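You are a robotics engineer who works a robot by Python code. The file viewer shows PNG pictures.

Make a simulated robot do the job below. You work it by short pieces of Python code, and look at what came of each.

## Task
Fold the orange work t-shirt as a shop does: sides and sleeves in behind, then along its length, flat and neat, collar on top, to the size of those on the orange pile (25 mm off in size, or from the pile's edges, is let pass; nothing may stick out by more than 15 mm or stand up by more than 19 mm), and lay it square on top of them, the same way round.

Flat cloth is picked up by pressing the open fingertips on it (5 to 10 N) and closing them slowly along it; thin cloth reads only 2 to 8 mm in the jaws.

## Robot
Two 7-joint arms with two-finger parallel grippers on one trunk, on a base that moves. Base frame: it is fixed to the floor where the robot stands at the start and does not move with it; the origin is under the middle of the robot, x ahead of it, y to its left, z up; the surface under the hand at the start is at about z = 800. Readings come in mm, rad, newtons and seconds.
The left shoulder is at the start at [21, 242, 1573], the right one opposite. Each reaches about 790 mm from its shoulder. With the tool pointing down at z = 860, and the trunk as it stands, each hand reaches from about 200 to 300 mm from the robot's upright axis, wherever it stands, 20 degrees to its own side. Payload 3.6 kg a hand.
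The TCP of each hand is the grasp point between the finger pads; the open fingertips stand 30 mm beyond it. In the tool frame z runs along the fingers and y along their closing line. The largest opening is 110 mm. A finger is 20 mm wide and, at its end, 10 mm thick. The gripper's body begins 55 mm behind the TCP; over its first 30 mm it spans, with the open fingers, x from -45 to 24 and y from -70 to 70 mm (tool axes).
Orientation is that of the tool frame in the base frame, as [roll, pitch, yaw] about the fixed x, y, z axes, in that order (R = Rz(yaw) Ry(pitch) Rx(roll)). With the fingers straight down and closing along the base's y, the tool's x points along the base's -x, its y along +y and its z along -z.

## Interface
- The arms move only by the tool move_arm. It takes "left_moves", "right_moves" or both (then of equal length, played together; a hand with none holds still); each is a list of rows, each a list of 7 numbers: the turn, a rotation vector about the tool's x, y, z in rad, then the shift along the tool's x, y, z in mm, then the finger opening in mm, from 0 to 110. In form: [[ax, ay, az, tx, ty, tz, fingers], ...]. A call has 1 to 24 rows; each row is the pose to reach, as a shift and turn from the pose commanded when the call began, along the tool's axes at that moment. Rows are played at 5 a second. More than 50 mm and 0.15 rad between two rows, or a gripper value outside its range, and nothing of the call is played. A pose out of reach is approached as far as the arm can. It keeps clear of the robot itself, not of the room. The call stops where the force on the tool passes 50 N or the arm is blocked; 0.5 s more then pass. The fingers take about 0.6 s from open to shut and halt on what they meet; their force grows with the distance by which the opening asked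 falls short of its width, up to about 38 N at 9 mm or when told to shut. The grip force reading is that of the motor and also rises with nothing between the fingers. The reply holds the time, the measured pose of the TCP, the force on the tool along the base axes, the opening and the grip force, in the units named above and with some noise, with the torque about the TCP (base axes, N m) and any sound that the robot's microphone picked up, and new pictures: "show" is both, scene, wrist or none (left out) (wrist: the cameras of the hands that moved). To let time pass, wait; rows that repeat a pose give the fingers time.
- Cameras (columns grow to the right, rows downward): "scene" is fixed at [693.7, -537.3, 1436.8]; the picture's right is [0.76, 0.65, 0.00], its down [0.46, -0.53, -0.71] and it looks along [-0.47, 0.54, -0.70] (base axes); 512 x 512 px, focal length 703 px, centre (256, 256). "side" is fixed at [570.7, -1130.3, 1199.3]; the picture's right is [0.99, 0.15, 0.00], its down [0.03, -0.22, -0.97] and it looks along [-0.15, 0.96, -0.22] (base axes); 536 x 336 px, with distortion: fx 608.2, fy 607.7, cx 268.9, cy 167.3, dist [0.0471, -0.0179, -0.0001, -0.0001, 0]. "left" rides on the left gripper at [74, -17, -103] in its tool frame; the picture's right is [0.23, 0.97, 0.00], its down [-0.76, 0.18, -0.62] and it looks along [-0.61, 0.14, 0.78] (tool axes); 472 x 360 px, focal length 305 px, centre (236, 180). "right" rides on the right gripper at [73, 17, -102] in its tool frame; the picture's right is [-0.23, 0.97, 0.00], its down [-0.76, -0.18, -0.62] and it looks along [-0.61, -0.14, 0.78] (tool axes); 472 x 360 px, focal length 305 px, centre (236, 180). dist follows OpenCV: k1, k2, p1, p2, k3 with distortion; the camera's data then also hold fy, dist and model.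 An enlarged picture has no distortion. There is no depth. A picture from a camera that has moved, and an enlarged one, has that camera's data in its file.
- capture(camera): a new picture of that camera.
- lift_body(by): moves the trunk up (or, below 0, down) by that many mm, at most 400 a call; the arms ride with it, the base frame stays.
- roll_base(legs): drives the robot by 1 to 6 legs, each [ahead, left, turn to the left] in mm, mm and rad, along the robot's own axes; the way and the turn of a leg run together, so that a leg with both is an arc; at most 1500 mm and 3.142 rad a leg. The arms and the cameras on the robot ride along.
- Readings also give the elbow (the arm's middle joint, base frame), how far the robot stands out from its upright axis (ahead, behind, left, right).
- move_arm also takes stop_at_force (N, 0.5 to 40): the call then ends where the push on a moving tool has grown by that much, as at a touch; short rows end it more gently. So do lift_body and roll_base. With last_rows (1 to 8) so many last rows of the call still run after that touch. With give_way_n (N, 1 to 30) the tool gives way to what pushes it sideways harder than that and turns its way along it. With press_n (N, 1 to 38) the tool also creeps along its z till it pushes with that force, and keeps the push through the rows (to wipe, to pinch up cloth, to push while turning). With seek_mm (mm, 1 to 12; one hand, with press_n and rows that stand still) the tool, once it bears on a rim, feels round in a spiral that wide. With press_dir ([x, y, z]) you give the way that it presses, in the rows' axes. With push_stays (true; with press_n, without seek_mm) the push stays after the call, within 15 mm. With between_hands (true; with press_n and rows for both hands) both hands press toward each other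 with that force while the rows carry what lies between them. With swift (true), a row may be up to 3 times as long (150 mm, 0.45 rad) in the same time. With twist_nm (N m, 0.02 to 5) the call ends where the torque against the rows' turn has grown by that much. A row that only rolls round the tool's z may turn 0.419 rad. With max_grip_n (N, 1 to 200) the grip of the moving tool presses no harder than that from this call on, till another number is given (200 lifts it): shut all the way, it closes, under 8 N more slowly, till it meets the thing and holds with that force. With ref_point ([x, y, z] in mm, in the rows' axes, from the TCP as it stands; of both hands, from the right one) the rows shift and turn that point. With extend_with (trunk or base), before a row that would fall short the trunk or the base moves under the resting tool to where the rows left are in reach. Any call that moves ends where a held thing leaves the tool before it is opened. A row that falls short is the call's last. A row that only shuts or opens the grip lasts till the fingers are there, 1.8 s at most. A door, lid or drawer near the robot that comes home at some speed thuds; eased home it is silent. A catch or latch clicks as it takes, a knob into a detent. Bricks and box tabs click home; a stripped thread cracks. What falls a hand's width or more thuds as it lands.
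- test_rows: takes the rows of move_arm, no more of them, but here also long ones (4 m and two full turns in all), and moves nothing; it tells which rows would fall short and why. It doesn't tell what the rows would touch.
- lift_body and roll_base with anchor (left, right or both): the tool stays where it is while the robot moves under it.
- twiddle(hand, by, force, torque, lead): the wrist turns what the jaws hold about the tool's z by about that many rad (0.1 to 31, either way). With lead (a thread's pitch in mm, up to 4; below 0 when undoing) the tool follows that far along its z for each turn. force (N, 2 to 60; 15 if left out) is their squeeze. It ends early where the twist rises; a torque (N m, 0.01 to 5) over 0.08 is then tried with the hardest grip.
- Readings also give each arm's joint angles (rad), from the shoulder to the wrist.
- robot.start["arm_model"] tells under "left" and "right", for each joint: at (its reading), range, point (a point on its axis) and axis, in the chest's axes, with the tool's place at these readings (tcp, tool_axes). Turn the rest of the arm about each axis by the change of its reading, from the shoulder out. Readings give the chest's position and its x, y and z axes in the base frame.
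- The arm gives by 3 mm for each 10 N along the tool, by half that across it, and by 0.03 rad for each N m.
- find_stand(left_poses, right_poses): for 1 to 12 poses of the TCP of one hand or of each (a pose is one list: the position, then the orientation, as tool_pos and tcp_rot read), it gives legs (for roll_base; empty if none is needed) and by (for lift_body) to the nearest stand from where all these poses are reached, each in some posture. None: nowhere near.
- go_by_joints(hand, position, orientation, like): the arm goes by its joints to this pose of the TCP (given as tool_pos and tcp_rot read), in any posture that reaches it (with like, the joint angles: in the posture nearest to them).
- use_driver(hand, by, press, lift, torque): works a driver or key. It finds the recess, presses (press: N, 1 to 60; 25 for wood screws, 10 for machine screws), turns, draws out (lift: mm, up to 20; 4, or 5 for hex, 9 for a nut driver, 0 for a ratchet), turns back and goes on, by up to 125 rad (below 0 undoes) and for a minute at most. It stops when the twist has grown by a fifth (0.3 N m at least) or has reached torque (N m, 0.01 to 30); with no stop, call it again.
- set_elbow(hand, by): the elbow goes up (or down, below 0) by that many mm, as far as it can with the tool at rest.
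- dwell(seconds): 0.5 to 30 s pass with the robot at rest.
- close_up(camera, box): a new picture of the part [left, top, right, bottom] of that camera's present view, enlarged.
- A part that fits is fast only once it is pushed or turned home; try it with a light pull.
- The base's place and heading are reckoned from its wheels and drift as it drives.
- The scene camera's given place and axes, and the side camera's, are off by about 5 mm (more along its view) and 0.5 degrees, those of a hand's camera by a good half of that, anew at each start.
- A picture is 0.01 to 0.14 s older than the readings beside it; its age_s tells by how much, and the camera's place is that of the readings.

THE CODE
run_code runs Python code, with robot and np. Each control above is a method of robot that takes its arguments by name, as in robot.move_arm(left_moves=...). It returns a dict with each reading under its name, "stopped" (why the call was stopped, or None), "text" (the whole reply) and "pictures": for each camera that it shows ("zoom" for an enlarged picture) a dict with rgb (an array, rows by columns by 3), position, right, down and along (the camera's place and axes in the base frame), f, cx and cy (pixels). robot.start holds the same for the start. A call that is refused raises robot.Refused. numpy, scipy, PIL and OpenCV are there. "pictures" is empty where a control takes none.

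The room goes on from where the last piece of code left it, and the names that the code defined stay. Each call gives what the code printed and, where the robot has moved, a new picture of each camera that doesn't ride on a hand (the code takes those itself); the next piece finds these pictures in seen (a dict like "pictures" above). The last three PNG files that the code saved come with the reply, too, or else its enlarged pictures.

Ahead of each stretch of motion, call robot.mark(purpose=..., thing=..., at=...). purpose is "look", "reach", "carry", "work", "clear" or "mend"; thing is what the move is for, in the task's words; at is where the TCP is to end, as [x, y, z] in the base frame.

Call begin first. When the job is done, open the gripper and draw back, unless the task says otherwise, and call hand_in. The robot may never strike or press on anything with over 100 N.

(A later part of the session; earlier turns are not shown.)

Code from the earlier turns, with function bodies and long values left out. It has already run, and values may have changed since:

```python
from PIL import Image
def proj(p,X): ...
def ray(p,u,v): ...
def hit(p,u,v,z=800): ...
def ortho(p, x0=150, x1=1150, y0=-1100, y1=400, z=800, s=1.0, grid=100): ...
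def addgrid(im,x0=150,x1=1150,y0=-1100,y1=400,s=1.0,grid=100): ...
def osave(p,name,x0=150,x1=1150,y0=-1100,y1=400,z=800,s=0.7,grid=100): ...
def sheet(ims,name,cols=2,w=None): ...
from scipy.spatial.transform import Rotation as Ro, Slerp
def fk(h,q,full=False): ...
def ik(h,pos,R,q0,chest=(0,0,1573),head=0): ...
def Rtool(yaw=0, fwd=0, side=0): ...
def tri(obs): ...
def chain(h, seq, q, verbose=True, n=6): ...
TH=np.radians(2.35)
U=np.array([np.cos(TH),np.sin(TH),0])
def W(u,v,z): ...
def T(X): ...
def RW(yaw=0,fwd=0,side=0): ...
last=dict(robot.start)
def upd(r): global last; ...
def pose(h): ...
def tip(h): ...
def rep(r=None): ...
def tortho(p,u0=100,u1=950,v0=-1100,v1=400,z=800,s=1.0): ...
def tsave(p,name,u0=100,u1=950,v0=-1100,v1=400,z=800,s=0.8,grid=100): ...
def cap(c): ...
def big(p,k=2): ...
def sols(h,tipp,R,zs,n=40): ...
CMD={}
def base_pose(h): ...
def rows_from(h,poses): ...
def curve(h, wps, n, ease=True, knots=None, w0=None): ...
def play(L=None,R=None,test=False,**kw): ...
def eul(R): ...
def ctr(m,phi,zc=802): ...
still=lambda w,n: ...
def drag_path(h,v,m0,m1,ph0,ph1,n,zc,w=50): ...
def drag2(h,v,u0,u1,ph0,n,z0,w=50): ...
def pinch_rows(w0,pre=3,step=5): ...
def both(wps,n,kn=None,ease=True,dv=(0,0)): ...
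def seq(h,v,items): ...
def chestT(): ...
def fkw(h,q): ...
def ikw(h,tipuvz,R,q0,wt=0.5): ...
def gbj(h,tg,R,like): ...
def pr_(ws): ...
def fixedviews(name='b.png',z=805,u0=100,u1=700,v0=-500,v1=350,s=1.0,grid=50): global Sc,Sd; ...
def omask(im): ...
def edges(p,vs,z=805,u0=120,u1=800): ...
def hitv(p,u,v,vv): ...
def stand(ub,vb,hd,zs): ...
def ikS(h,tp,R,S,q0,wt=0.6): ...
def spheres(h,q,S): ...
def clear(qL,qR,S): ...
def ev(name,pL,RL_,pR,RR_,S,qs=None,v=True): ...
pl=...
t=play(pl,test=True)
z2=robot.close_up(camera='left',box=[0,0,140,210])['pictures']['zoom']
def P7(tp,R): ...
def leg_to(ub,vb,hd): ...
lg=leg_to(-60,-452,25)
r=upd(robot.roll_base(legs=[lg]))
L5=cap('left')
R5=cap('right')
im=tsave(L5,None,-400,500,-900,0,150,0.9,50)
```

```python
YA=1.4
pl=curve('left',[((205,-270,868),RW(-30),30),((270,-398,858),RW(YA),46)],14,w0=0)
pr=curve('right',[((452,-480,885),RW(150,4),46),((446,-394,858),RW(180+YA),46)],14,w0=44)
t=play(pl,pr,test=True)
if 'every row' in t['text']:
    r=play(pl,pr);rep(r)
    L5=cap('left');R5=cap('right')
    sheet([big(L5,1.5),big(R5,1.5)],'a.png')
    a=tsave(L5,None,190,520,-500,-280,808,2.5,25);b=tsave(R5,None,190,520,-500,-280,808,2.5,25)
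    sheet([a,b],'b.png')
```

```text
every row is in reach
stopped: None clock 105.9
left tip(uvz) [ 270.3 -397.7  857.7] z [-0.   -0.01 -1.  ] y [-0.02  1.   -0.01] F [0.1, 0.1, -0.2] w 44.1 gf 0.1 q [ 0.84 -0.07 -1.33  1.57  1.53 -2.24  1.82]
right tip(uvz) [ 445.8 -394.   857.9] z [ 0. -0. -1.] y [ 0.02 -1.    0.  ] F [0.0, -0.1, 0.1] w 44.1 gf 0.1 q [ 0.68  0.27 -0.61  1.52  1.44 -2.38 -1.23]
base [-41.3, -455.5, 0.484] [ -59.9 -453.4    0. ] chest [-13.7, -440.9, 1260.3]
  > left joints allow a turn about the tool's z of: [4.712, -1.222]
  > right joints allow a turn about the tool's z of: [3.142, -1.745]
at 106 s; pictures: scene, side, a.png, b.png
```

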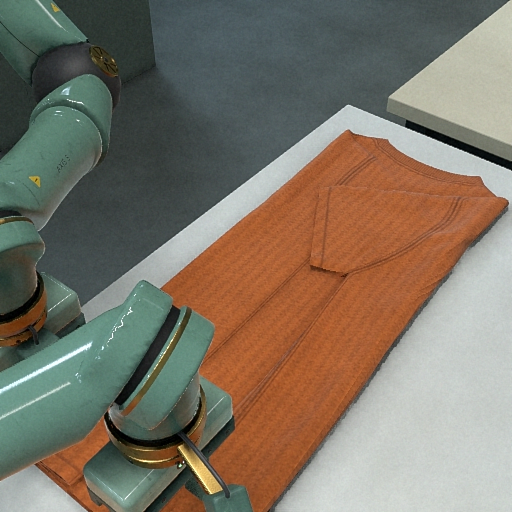

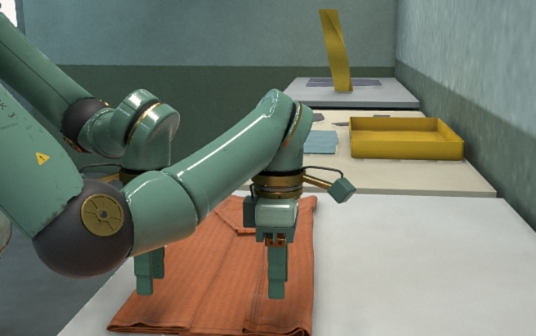

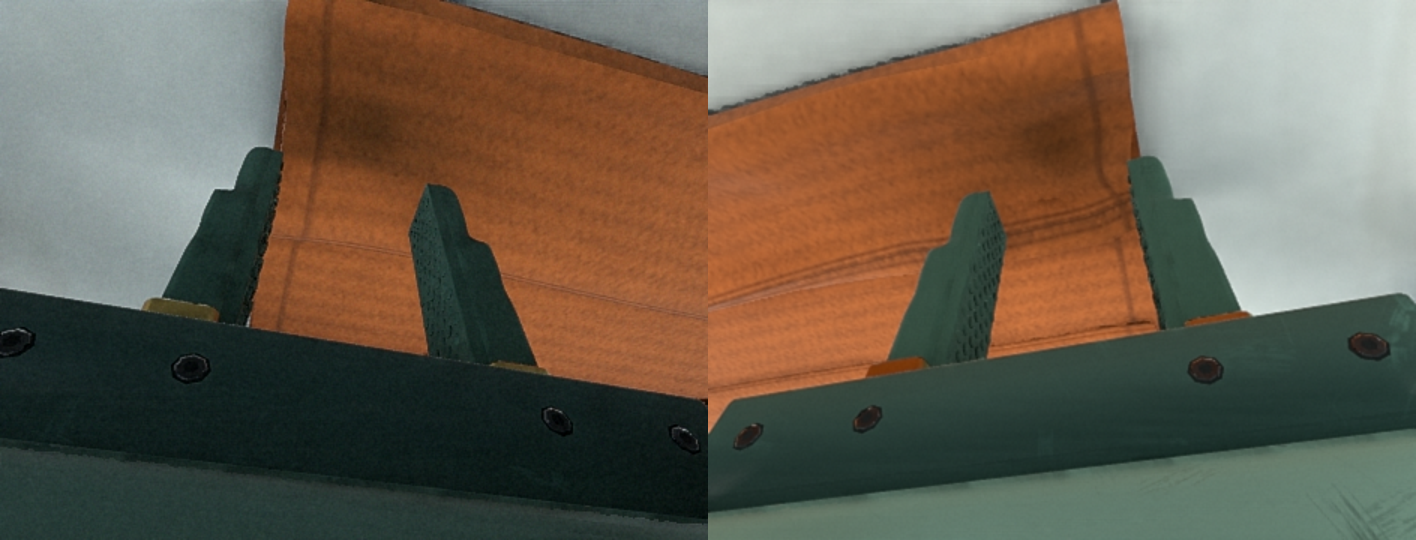

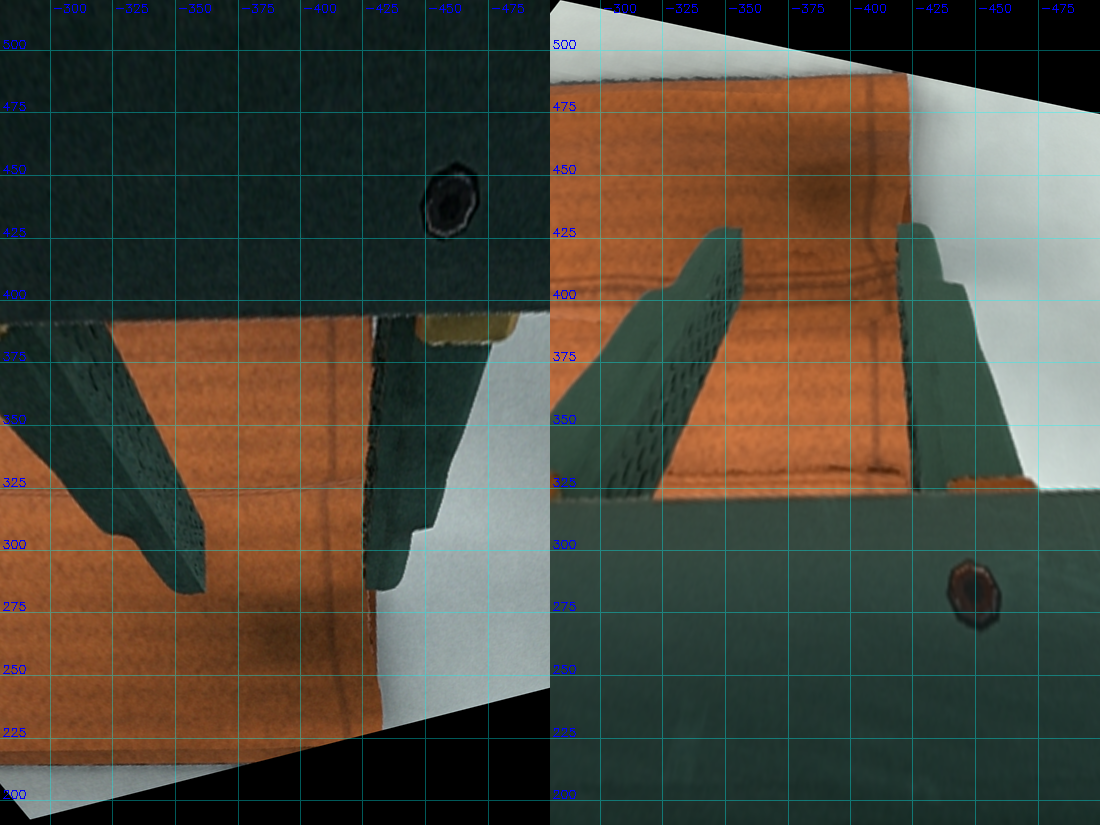

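```python
pl=curve('left',[((266,-396,808),RW(YA),46)],4);pr=curve('right',[((441,-391,808),RW(180+YA),46)],4)
r=play(pl,pr)
robot.mark(purpose='work',thing='orange work t-shirt: pinch the hem',at=[float(x) for x in W(266,-396,834)])
CMD.clear()
r=upd(robot.move_arm(left_moves=still(46,6),right_moves=still(46,6),press_n=7,push_stays=True));rep(r)
L7=cap('left');R7=cap('right')
if min(last['left_contact_force'][2],last['right_contact_force'][2])>4:
    ws=[46,38,30,22,14,6,0,0]
    r=upd(robot.move_arm(left_moves=pr_(ws),right_moves=pr_(ws),press_n=7));rep(r)
L5=cap('left');R5=cap('right')
z1=robot.close_up(camera='left',box=[130,0,350,168])['pictures']['zoom']
z2=robot.close_up(camera='right',box=[120,0,340,168])['pictures']['zoom']
sheet([big(L7,1.5),big(R7,1.5),big(z1,1.5),big(z2,1.5)],'a.png')
```

```text
stopped: None clock 109.0
left tip(uvz) [ 265.9 -396.4  806.5] z [ 0.   -0.01 -1.  ] y [-0.02  1.   -0.01] F [-0.1, 0.6, 6.1] w 43.9 gf 0.6 q [ 0.76 -0.06 -1.35  1.47  1.34 -2.06  1.64]
right tip(uvz) [ 441.4 -391.6  803.9] z [ 0. -0. -1.] y [ 0.02 -1.    0.  ] F [0.2, -0.2, 7.5] w 44.1 gf 0.0 q [ 0.62  0.24 -0.63  1.4   1.22 -2.14 -1.43]
base [-41.3, -455.5, 0.484] [ -59.9 -453.4    0. ] chest [-14.8, -441.0, 1260.3]
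  > left joints allow a turn about the tool's z of: [4.712, -1.396]
  > right joints allow a turn about the tool's z of: [2.967, -1.571]
stopped: None clock 116.6
left tip(uvz) [ 265.4 -396.5  806.2] z [ 0.   -0.01 -1.  ] y [-0.02  1.   -0.01] F [1.0, 0.0, 7.2] w 6.7 gf 6.5 q [ 0.75 -0.06 -1.35  1.47  1.34 -2.06  1.65]
right tip(uvz) [ 441.9 -391.1  803.6] z [ 0.  0. -1.] y [ 0.03 -1.   -0.  ] F [0.5, -0.2, 7.1] w 3.4 gf 37.7 q [ 0.62  0.24 -0.63  1.4   1.22 -2.13 -1.44]
base [-41.3, -455.5, 0.484] [ -59.9 -453.4    0. ] chest [-14.7, -441.1, 1260.3]
  > left joints allow a turn about the tool's z of: [4.712, -1.396]
  > right joints allow a turn about the tool's z of: [2.967, -1.571]
at 117 s; pictures: scene, side, a.png
```

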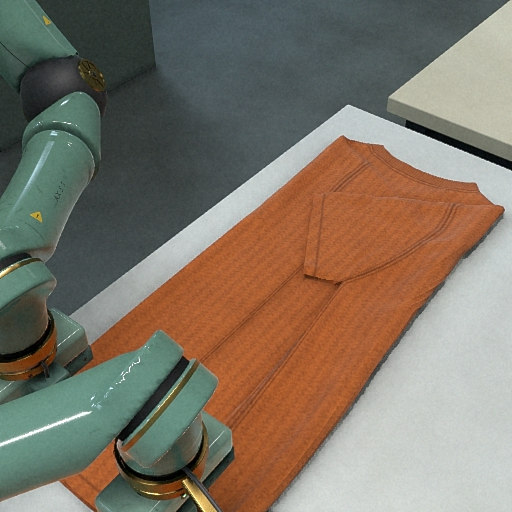

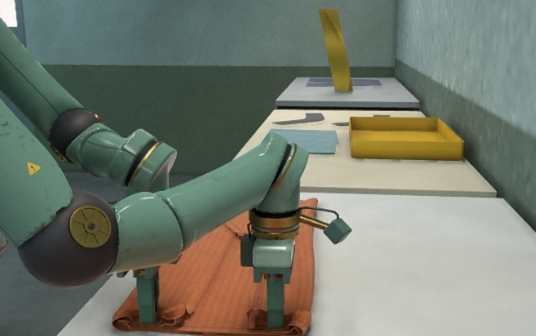

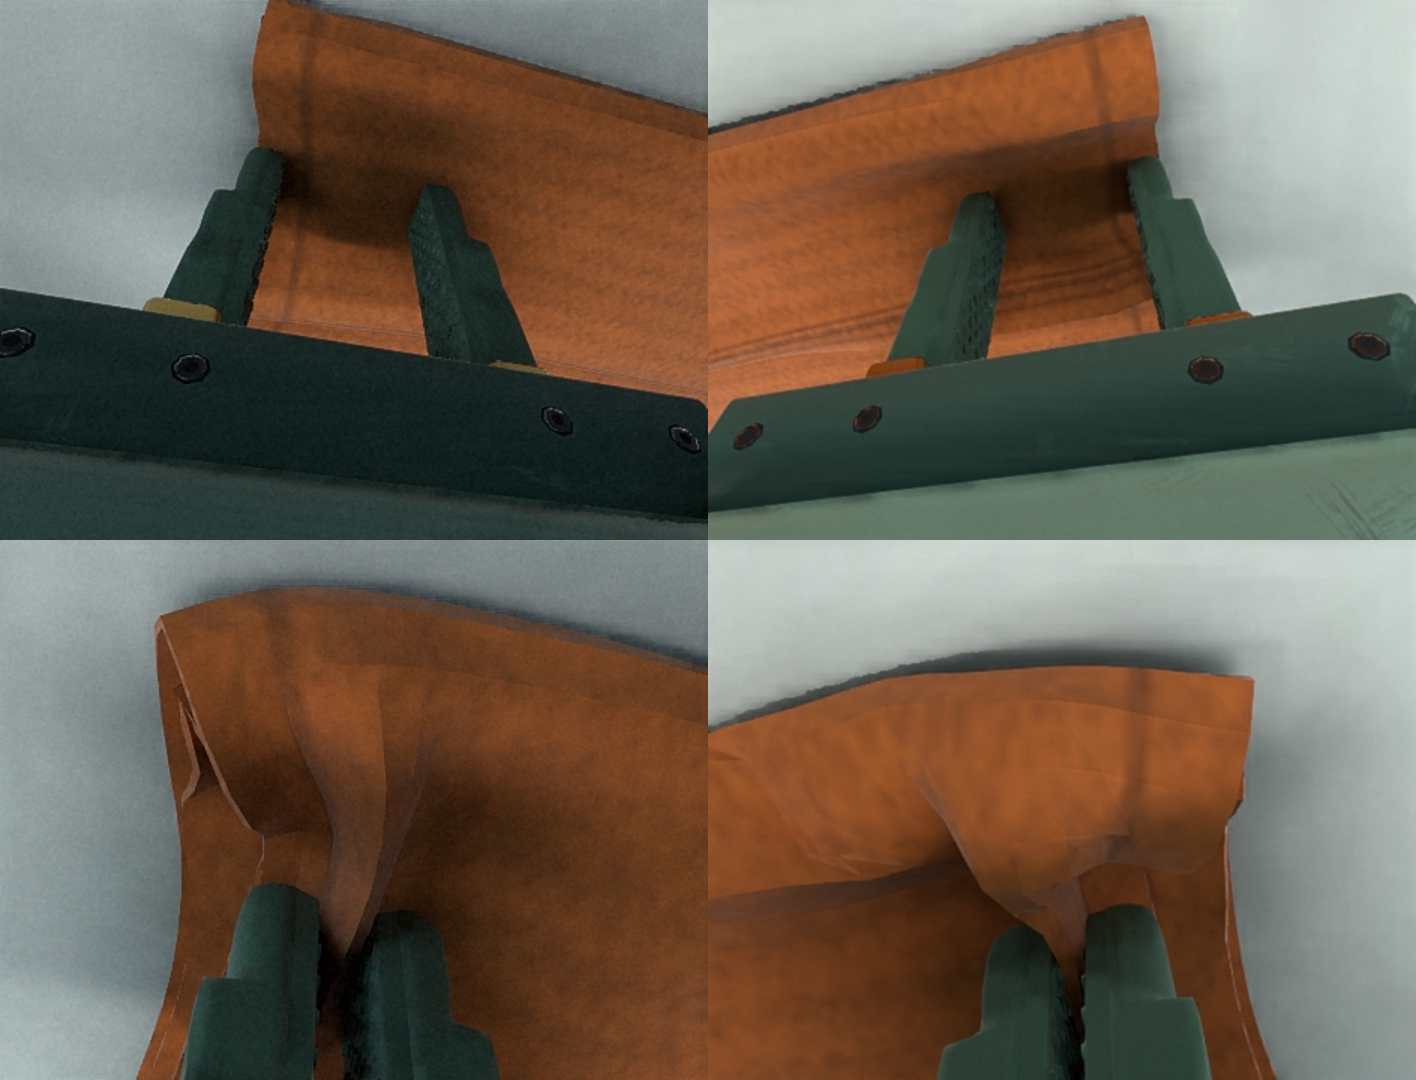

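```python
z1=robot.close_up(camera='side',box=[105,280,195,336])['pictures']['zoom']
z2=robot.close_up(camera='side',box=[230,280,320,336])['pictures']['zoom']
sheet([big(z1,1.5),big(z2,1.5),big(L5,1.7),big(R5,1.7)],'a.png')
print(robot.capture(camera='left')['text'])
```

```text
taken
at 117 s; pictures: a.png
```

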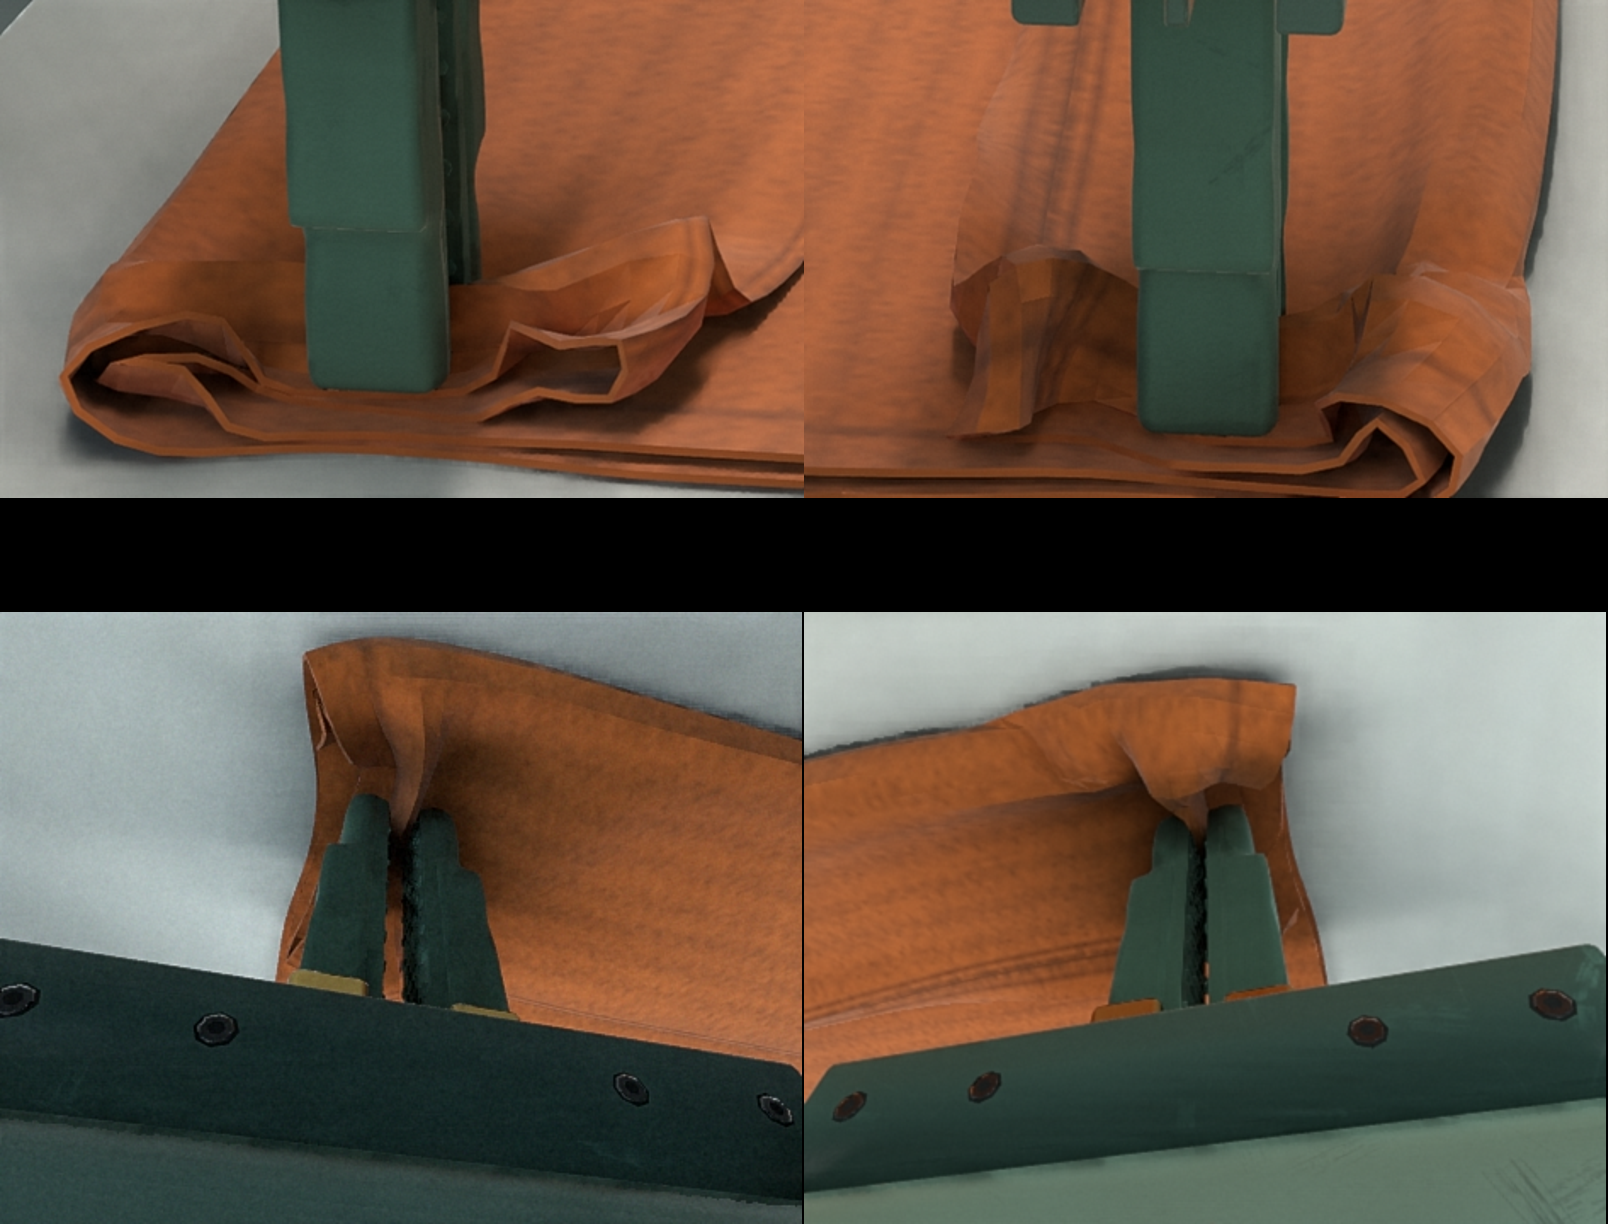

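```python
CMD.clear()
pl=curve('left',[((266,-388,836),RW(YA),0)],5);pr=curve('right',[((441,-383,834),RW(180+YA),0)],5)
robot.mark(purpose='work',thing='orange work t-shirt: fold the hem up to the collar',at=[float(x) for x in W(255,205,845)])
r=play(pl,pr);rep(r)
L5=cap('left');R5=cap('right')
z1=robot.close_up(camera='side',box=[105,265,215,334])['pictures']['zoom']
z2=robot.close_up(camera='side',box=[215,265,325,334])['pictures']['zoom']
sheet([big(z1,1.5),big(z2,1.5),big(L5,1.7),big(R5,1.7)],'a.png')
```

```text
stopped: None clock 118.0
left tip(uvz) [ 266.6 -387.6  833.5] z [-0.    0.01 -1.  ] y [-0.03  1.    0.01] F [0.1, 0.4, -0.3] w 6.3 gf 3.8 q [ 0.8  -0.05 -1.34  1.55  1.44 -2.18  1.75]
right tip(uvz) [ 440.5 -383.3  832. ] z [ 0. -0. -1.] y [ 0.03 -1.    0.  ] F [0.1, 0.2, -0.4] w 3.4 gf 38.0 q [ 0.65  0.23 -0.62  1.46  1.32 -2.26 -1.32]
base [-41.3, -455.6, 0.484] [ -59.9 -453.5    0. ] chest [-13.8, -441.0, 1260.2]
  > left joints allow a turn about the tool's z of: [4.712, -1.222]
  > right joints allow a turn about the tool's z of: [2.967, -1.745]
at 118 s; pictures: scene, side, a.png
```

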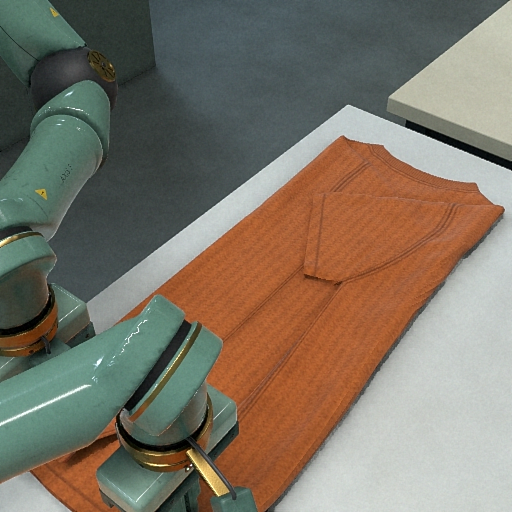

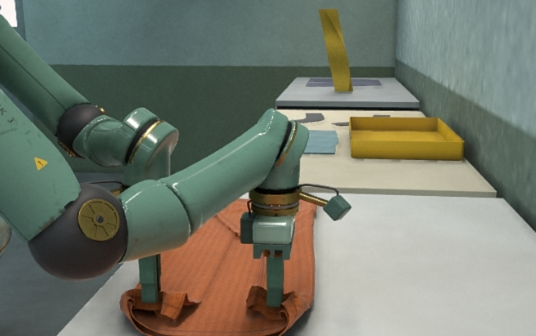

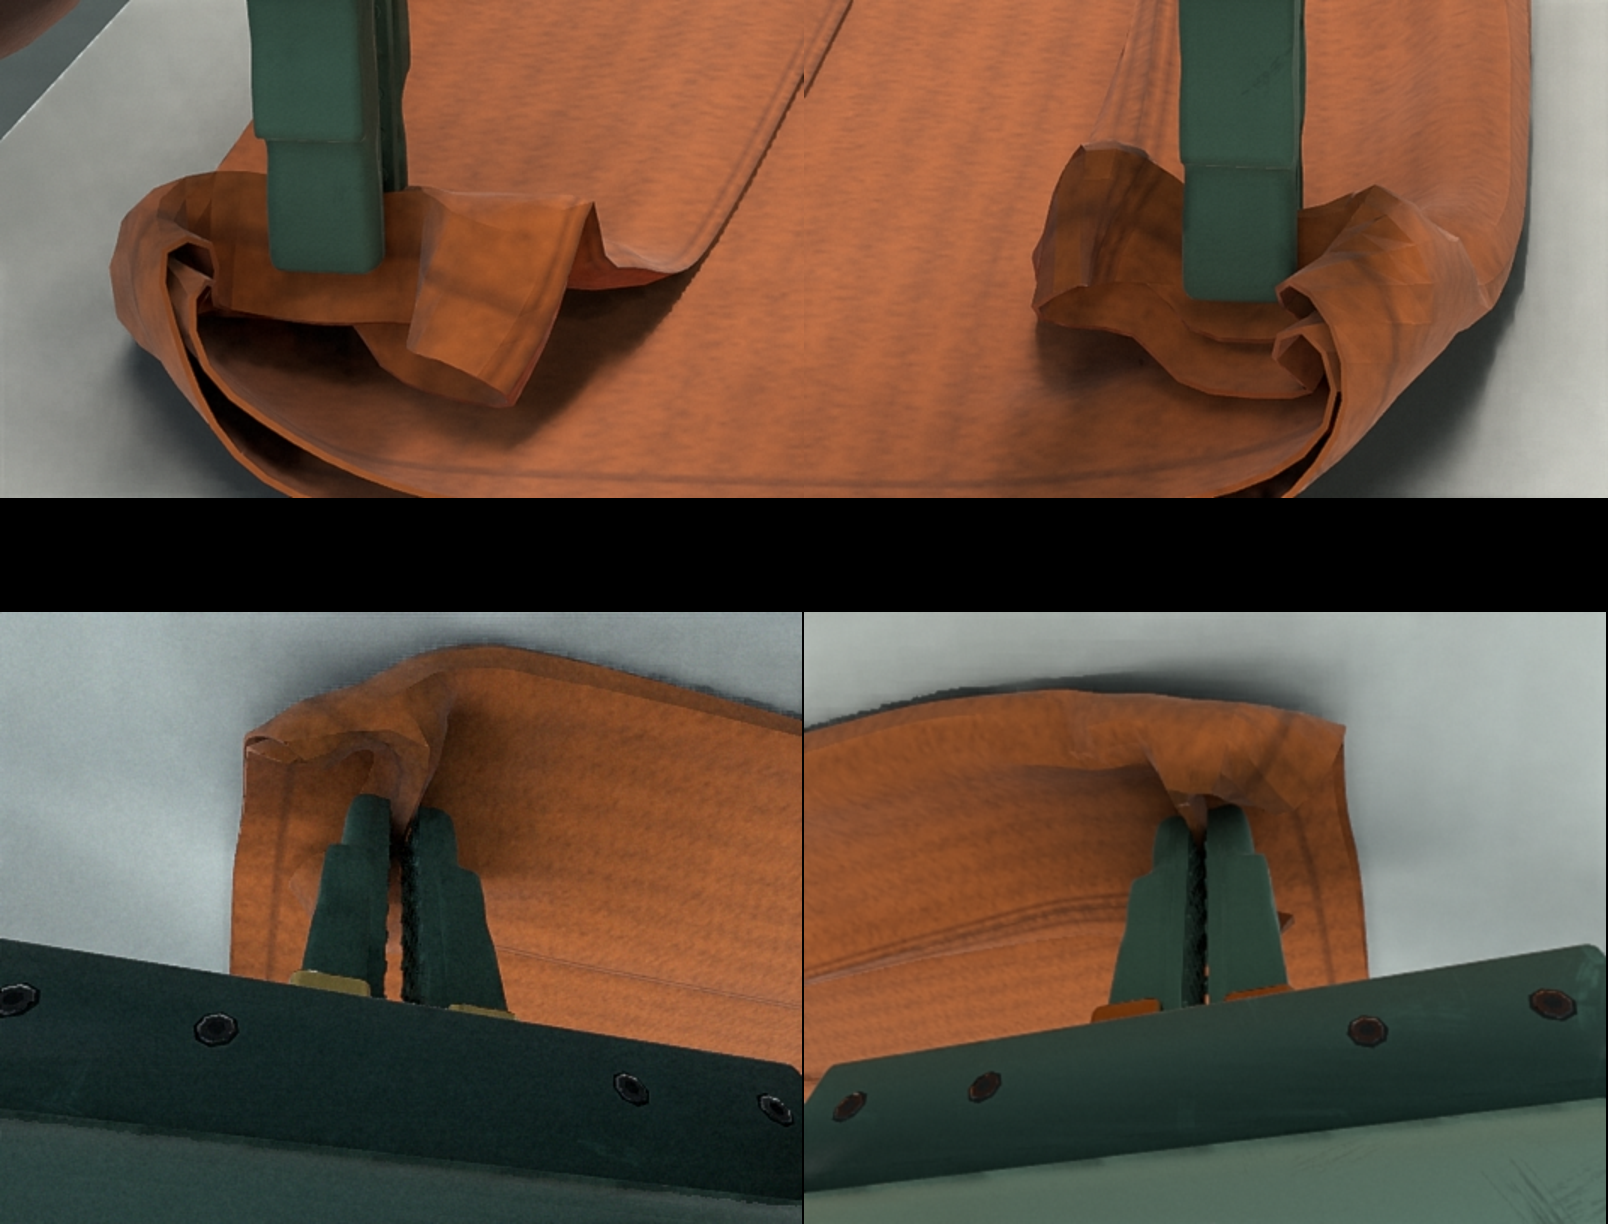

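```python
robot.mark(purpose='mend',thing='orange work t-shirt: lay the hem back and pinch all its layers',at=[float(x) for x in W(275,-396,836)])
pl=[(W(266,v,z),RW(YA),w) for v,z,w in[(-393,826,0),(-399,817,0),(-402,813,0),(-402,813,30),(-403,814,62),(-402,824,62),(-400,838,62)]]
pr=[(W(441,v+5,z-2),RW(180+YA),w) for v,z,w in[(-393,826,0),(-399,817,0),(-402,813,0),(-402,813,30),(-403,814,62),(-402,824,62),(-400,838,62)]]
r=play(pl,pr);rep(r)
L5=cap('left');R5=cap('right')
z1=robot.close_up(camera='side',box=[100,270,208,336])['pictures']['zoom']
z2=robot.close_up(camera='side',box=[215,270,323,336])['pictures']['zoom']
sheet([big(z1,1.5),big(z2,1.5),big(L5,1.7),big(R5,1.7)],'a.png')
a=tsave(L5,None,190,520,-500,-280,808,2.5,25);b=tsave(R5,None,190,520,-500,-280,808,2.5,25)
sheet([a,b],'b.png')
```

```text
stopped: None clock 124.8
left tip(uvz) [ 265.7 -399.4  837.8] z [ 0.  0. -1.] y [-0.02  1.    0.  ] F [0.1, 0.0, -0.6] w 62.2 gf 0.1 q [ 0.8  -0.07 -1.34  1.54  1.45 -2.18  1.77]
right tip(uvz) [ 440.5 -395.3  833.4] z [-0.  0. -1.] y [ 0.02 -1.   -0.  ] F [-0.1, -0.3, -0.2] w 62.4 gf 0.1 q [ 0.64  0.26 -0.61  1.5   1.35 -2.28 -1.32]
base [-41.3, -455.5, 0.484] [ -59.9 -453.4    0. ] chest [-13.8, -440.9, 1260.2]
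  > left joints allow a turn about the tool's z of: [4.712, -1.222]
  > right joints allow a turn about the tool's z of: [2.793, -1.745]
at 125 s; pictures: scene, side, a.png, b.png
```

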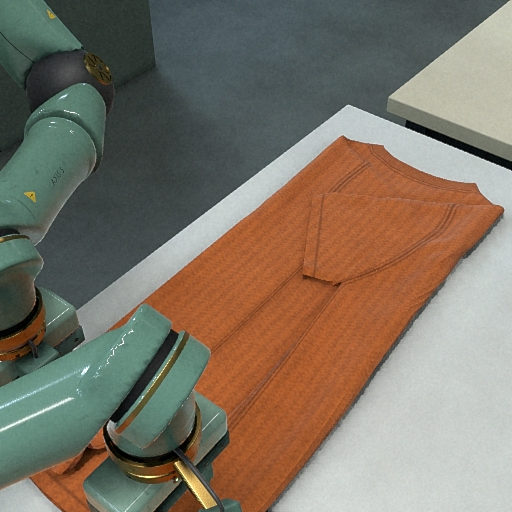

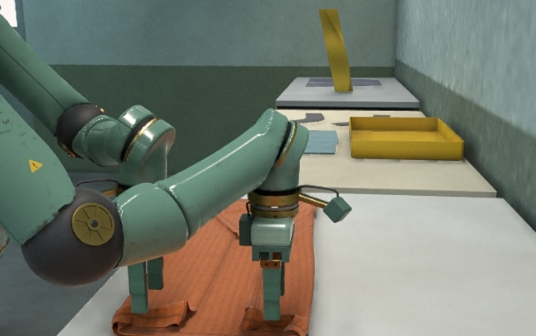

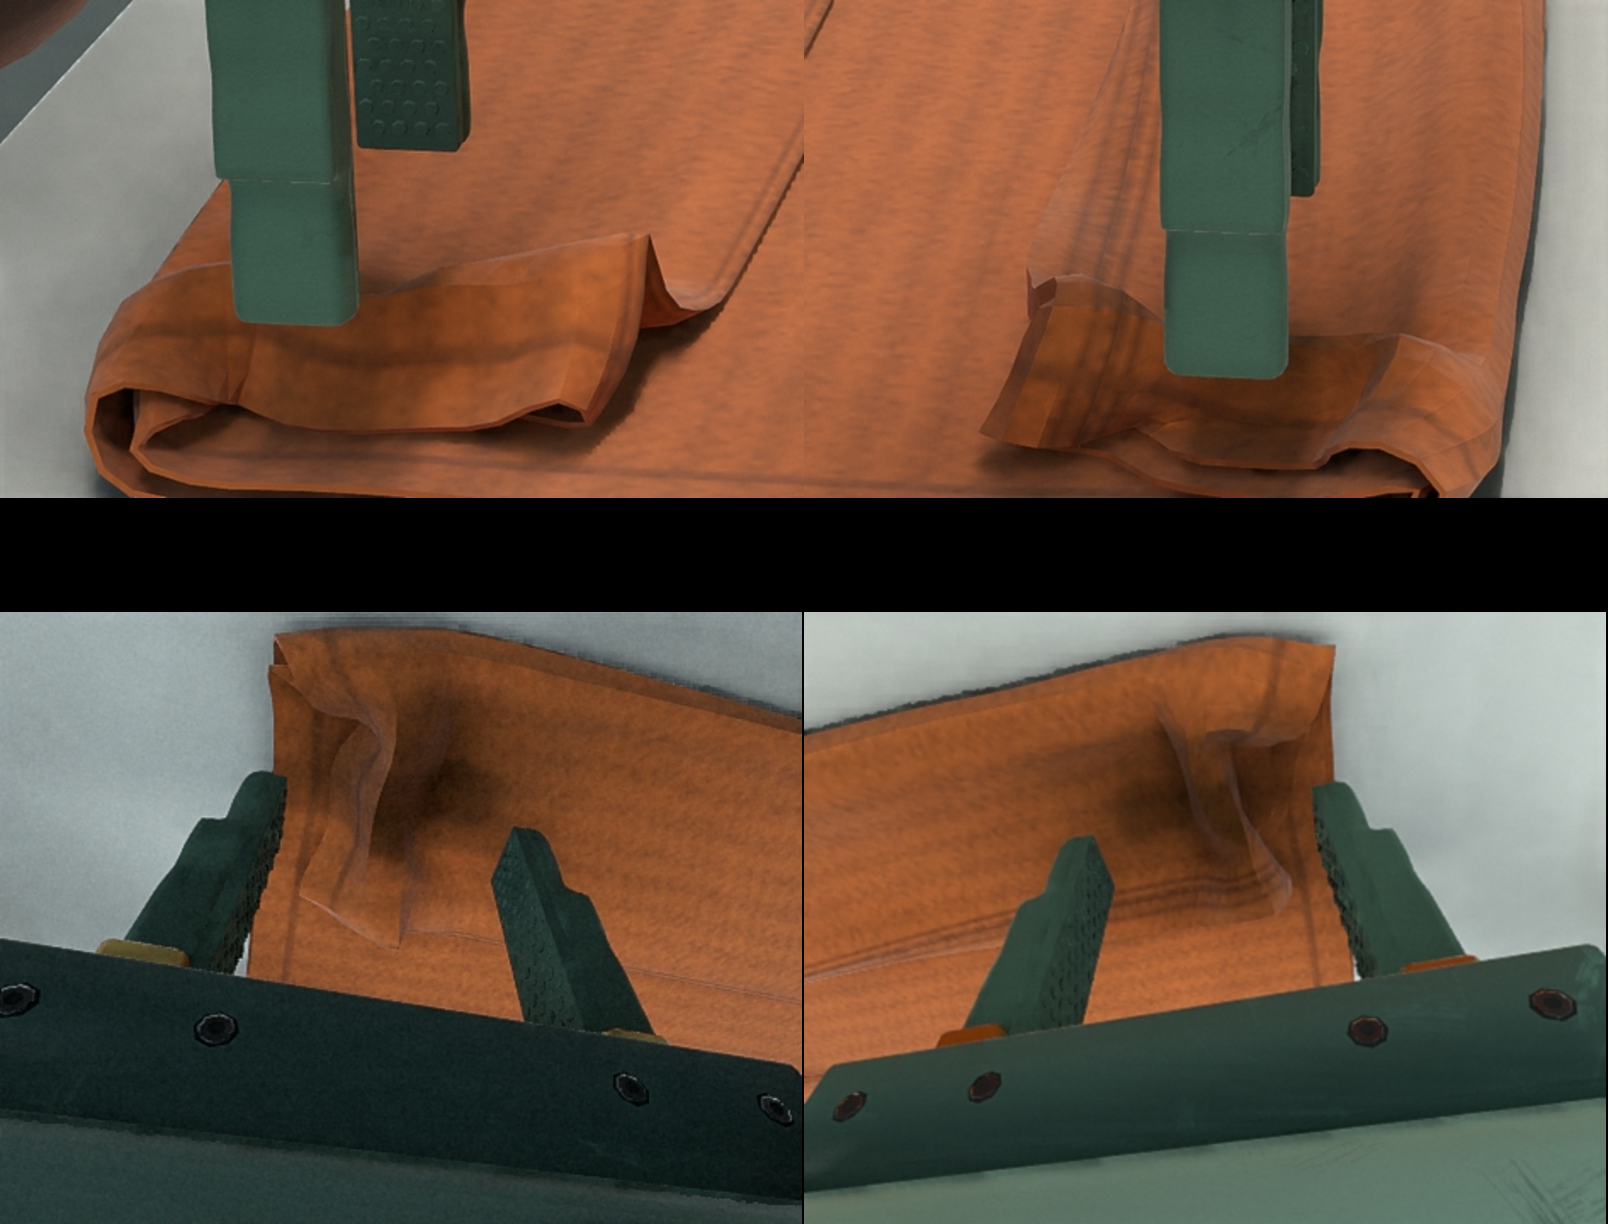

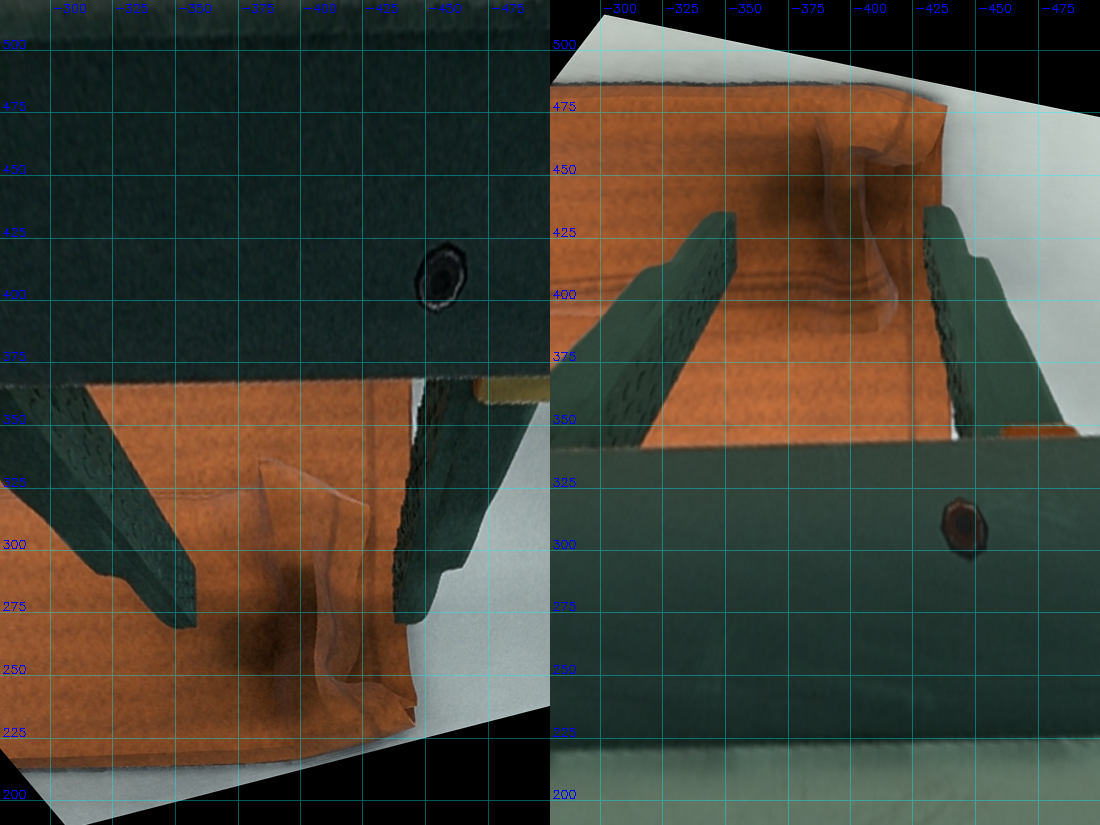

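```python
pl=curve('left',[((269,-400,808),RW(YA),68)],4,w0=66);pr=curve('right',[((437,-394,806),RW(180+YA),68)],4,w0=66)
r=play(pl,pr)
CMD.clear()
r=upd(robot.move_arm(left_moves=still(68,7),right_moves=still(68,7),press_n=16,push_stays=True));rep(r)
L7=cap('left');R7=cap('right')
z1=robot.close_up(camera='side',box=[100,270,208,336])['pictures']['zoom']
z2=robot.close_up(camera='side',box=[215,270,323,336])['pictures']['zoom']
sheet([big(z1,1.5),big(z2,1.5),big(L7,1.7),big(R7,1.7)],'a.png')
```

```text
stopped: None clock 127.4
left tip(uvz) [ 268.9 -400.   804.9] z [ 0.01  0.01 -1.  ] y [-0.02  1.    0.01] F [-0.7, 3.4, 17.1] w 67.2 gf 1.0 q [ 0.76 -0.09 -1.36  1.44  1.32 -2.05  1.65]
right tip(uvz) [ 437.  -393.7  802.4] z [ 0.    0.01 -1.  ] y [ 0.03 -1.   -0.01] F [0.3, -3.0, 14.3] w 67.2 gf 0.0 q [ 0.61  0.26 -0.64  1.43  1.23 -2.12 -1.43]
base [-41.3, -455.5, 0.484] [ -59.9 -453.4    0. ] chest [-15.9, -441.6, 1260.3]
  > left joints allow a turn about the tool's z of: [4.712, -1.396]
  > right joints allow a turn about the tool's z of: [2.793, -1.571]
at 128 s; pictures: scene, side, a.png
```

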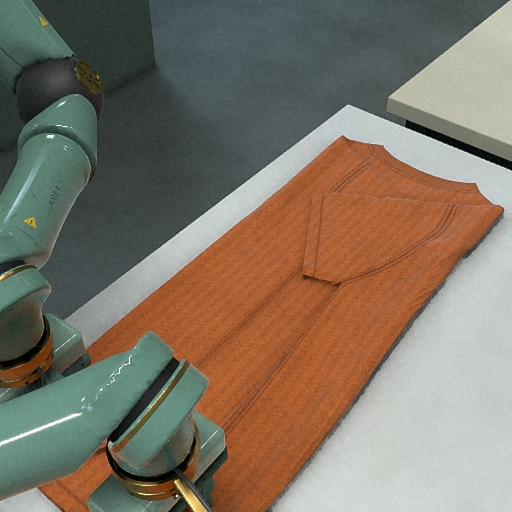

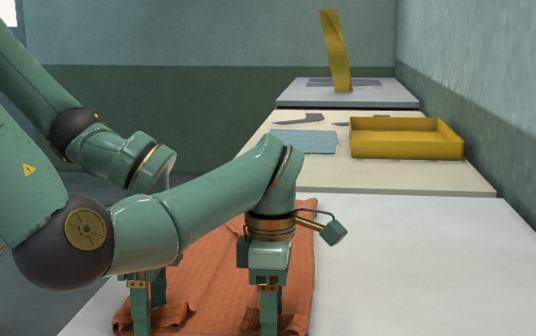

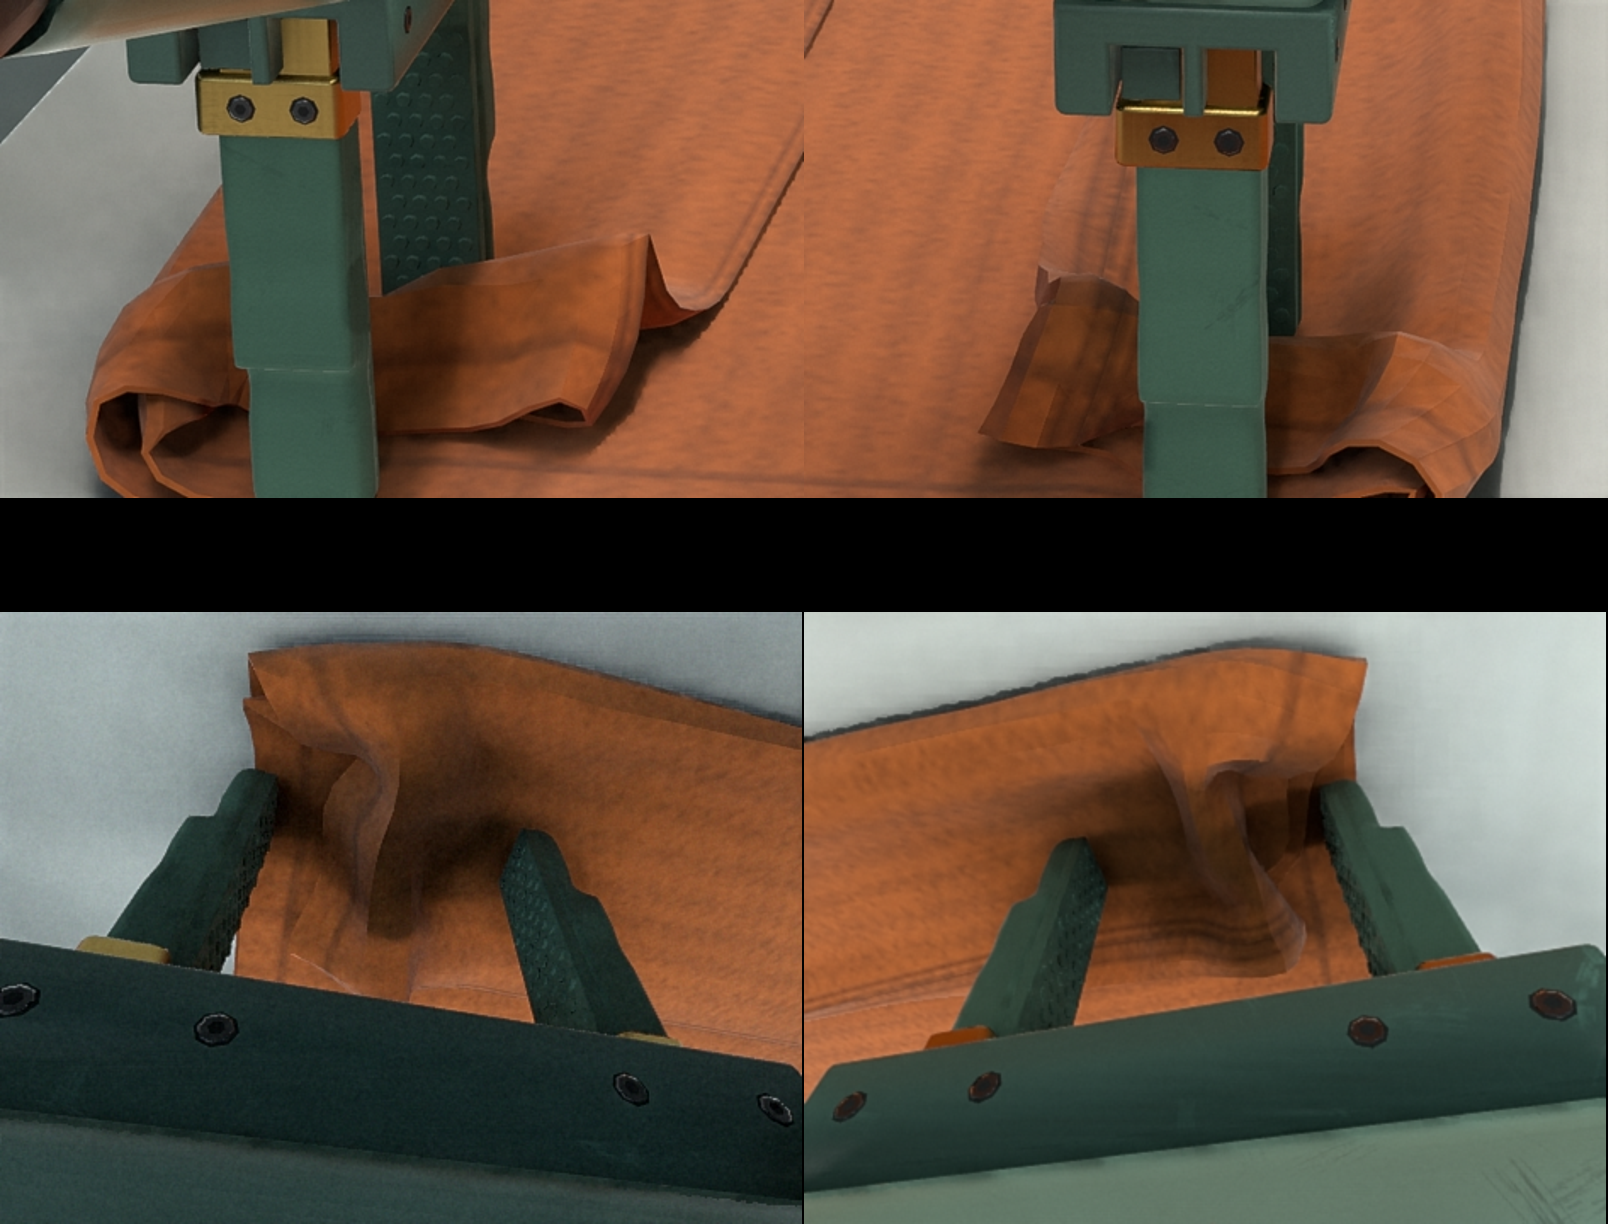

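```python
for h in('left','right'):
    F=T(last[h+'_contact_force']);M=T(last[h+'_wrist_torque'])
    # force acts 30 mm below the TCP: M_u = dv*Fz + 0.03*Fv
    print(h,F,M,'centre of pressure dv %.0f du %.0f'%((M[0]-0.03*F[1])/F[2]*1000,-(M[1]+0.03*F[0])/F[2]*1000))
```

```text
left [-0.56  3.43 17.1 ] [0.26 0.06 0.03] centre of pressure dv 9 du -2
right [ 0.18 -3.01 14.3 ] [ 0.26 -0.02 -0.01] centre of pressure dv 24 du 1
at 128 s; pictures: none, as the robot has not moved
```

```python
CMD.clear()
def tiltrows(h,deg,ws):
    p,R=base_pose(h);tp=p+30*R[:,2];R2=Ro.from_rotvec(U*np.radians(deg)).as_matrix()@R
    return rows_from(h,[(tp,R2,w) for w in ws])
ws=[68,68,68,68,62,56,50,44,38,32,26,20,14,0,0]
r=upd(robot.move_arm(left_moves=tiltrows('left',0.9,ws),right_moves=tiltrows('right',1.9,ws),press_n=16));rep(r)
L7=cap('left');R7=cap('right')
z1=robot.close_up(camera='side',box=[100,270,208,336])['pictures']['zoom']
z2=robot.close_up(camera='side',box=[215,270,323,336])['pictures']['zoom']
sheet([big(z1,1.5),big(z2,1.5),big(L7,1.7),big(R7,1.7)],'a.png')
```

```text
stopped: None clock 137.3
left tip(uvz) [ 270.  -399.6  805.3] z [ 0.01  0.02 -1.  ] y [-0.03  1.    0.02] F [0.9, 1.9, 18.1] w 6.1 gf 26.4 q [ 0.76 -0.09 -1.36  1.44  1.32 -2.06  1.66]
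right tip(uvz) [ 437.1 -392.2  802.3] z [ 0.01  0.04 -1.  ] y [ 0.02 -1.   -0.04] F [0.0, 0.0, 15.3] w 8.0 gf 13.2 q [ 0.6   0.27 -0.63  1.44  1.23 -2.08 -1.44]
base [-41.3, -455.5, 0.484] [ -59.9 -453.4    0. ] chest [-15.6, -441.3, 1260.3]
  > left joints allow a turn about the tool's z of: [4.712, -1.396]
  > right joints allow a turn about the tool's z of: [2.793, -1.571]
at 137 s; pictures: scene, side, a.png
```

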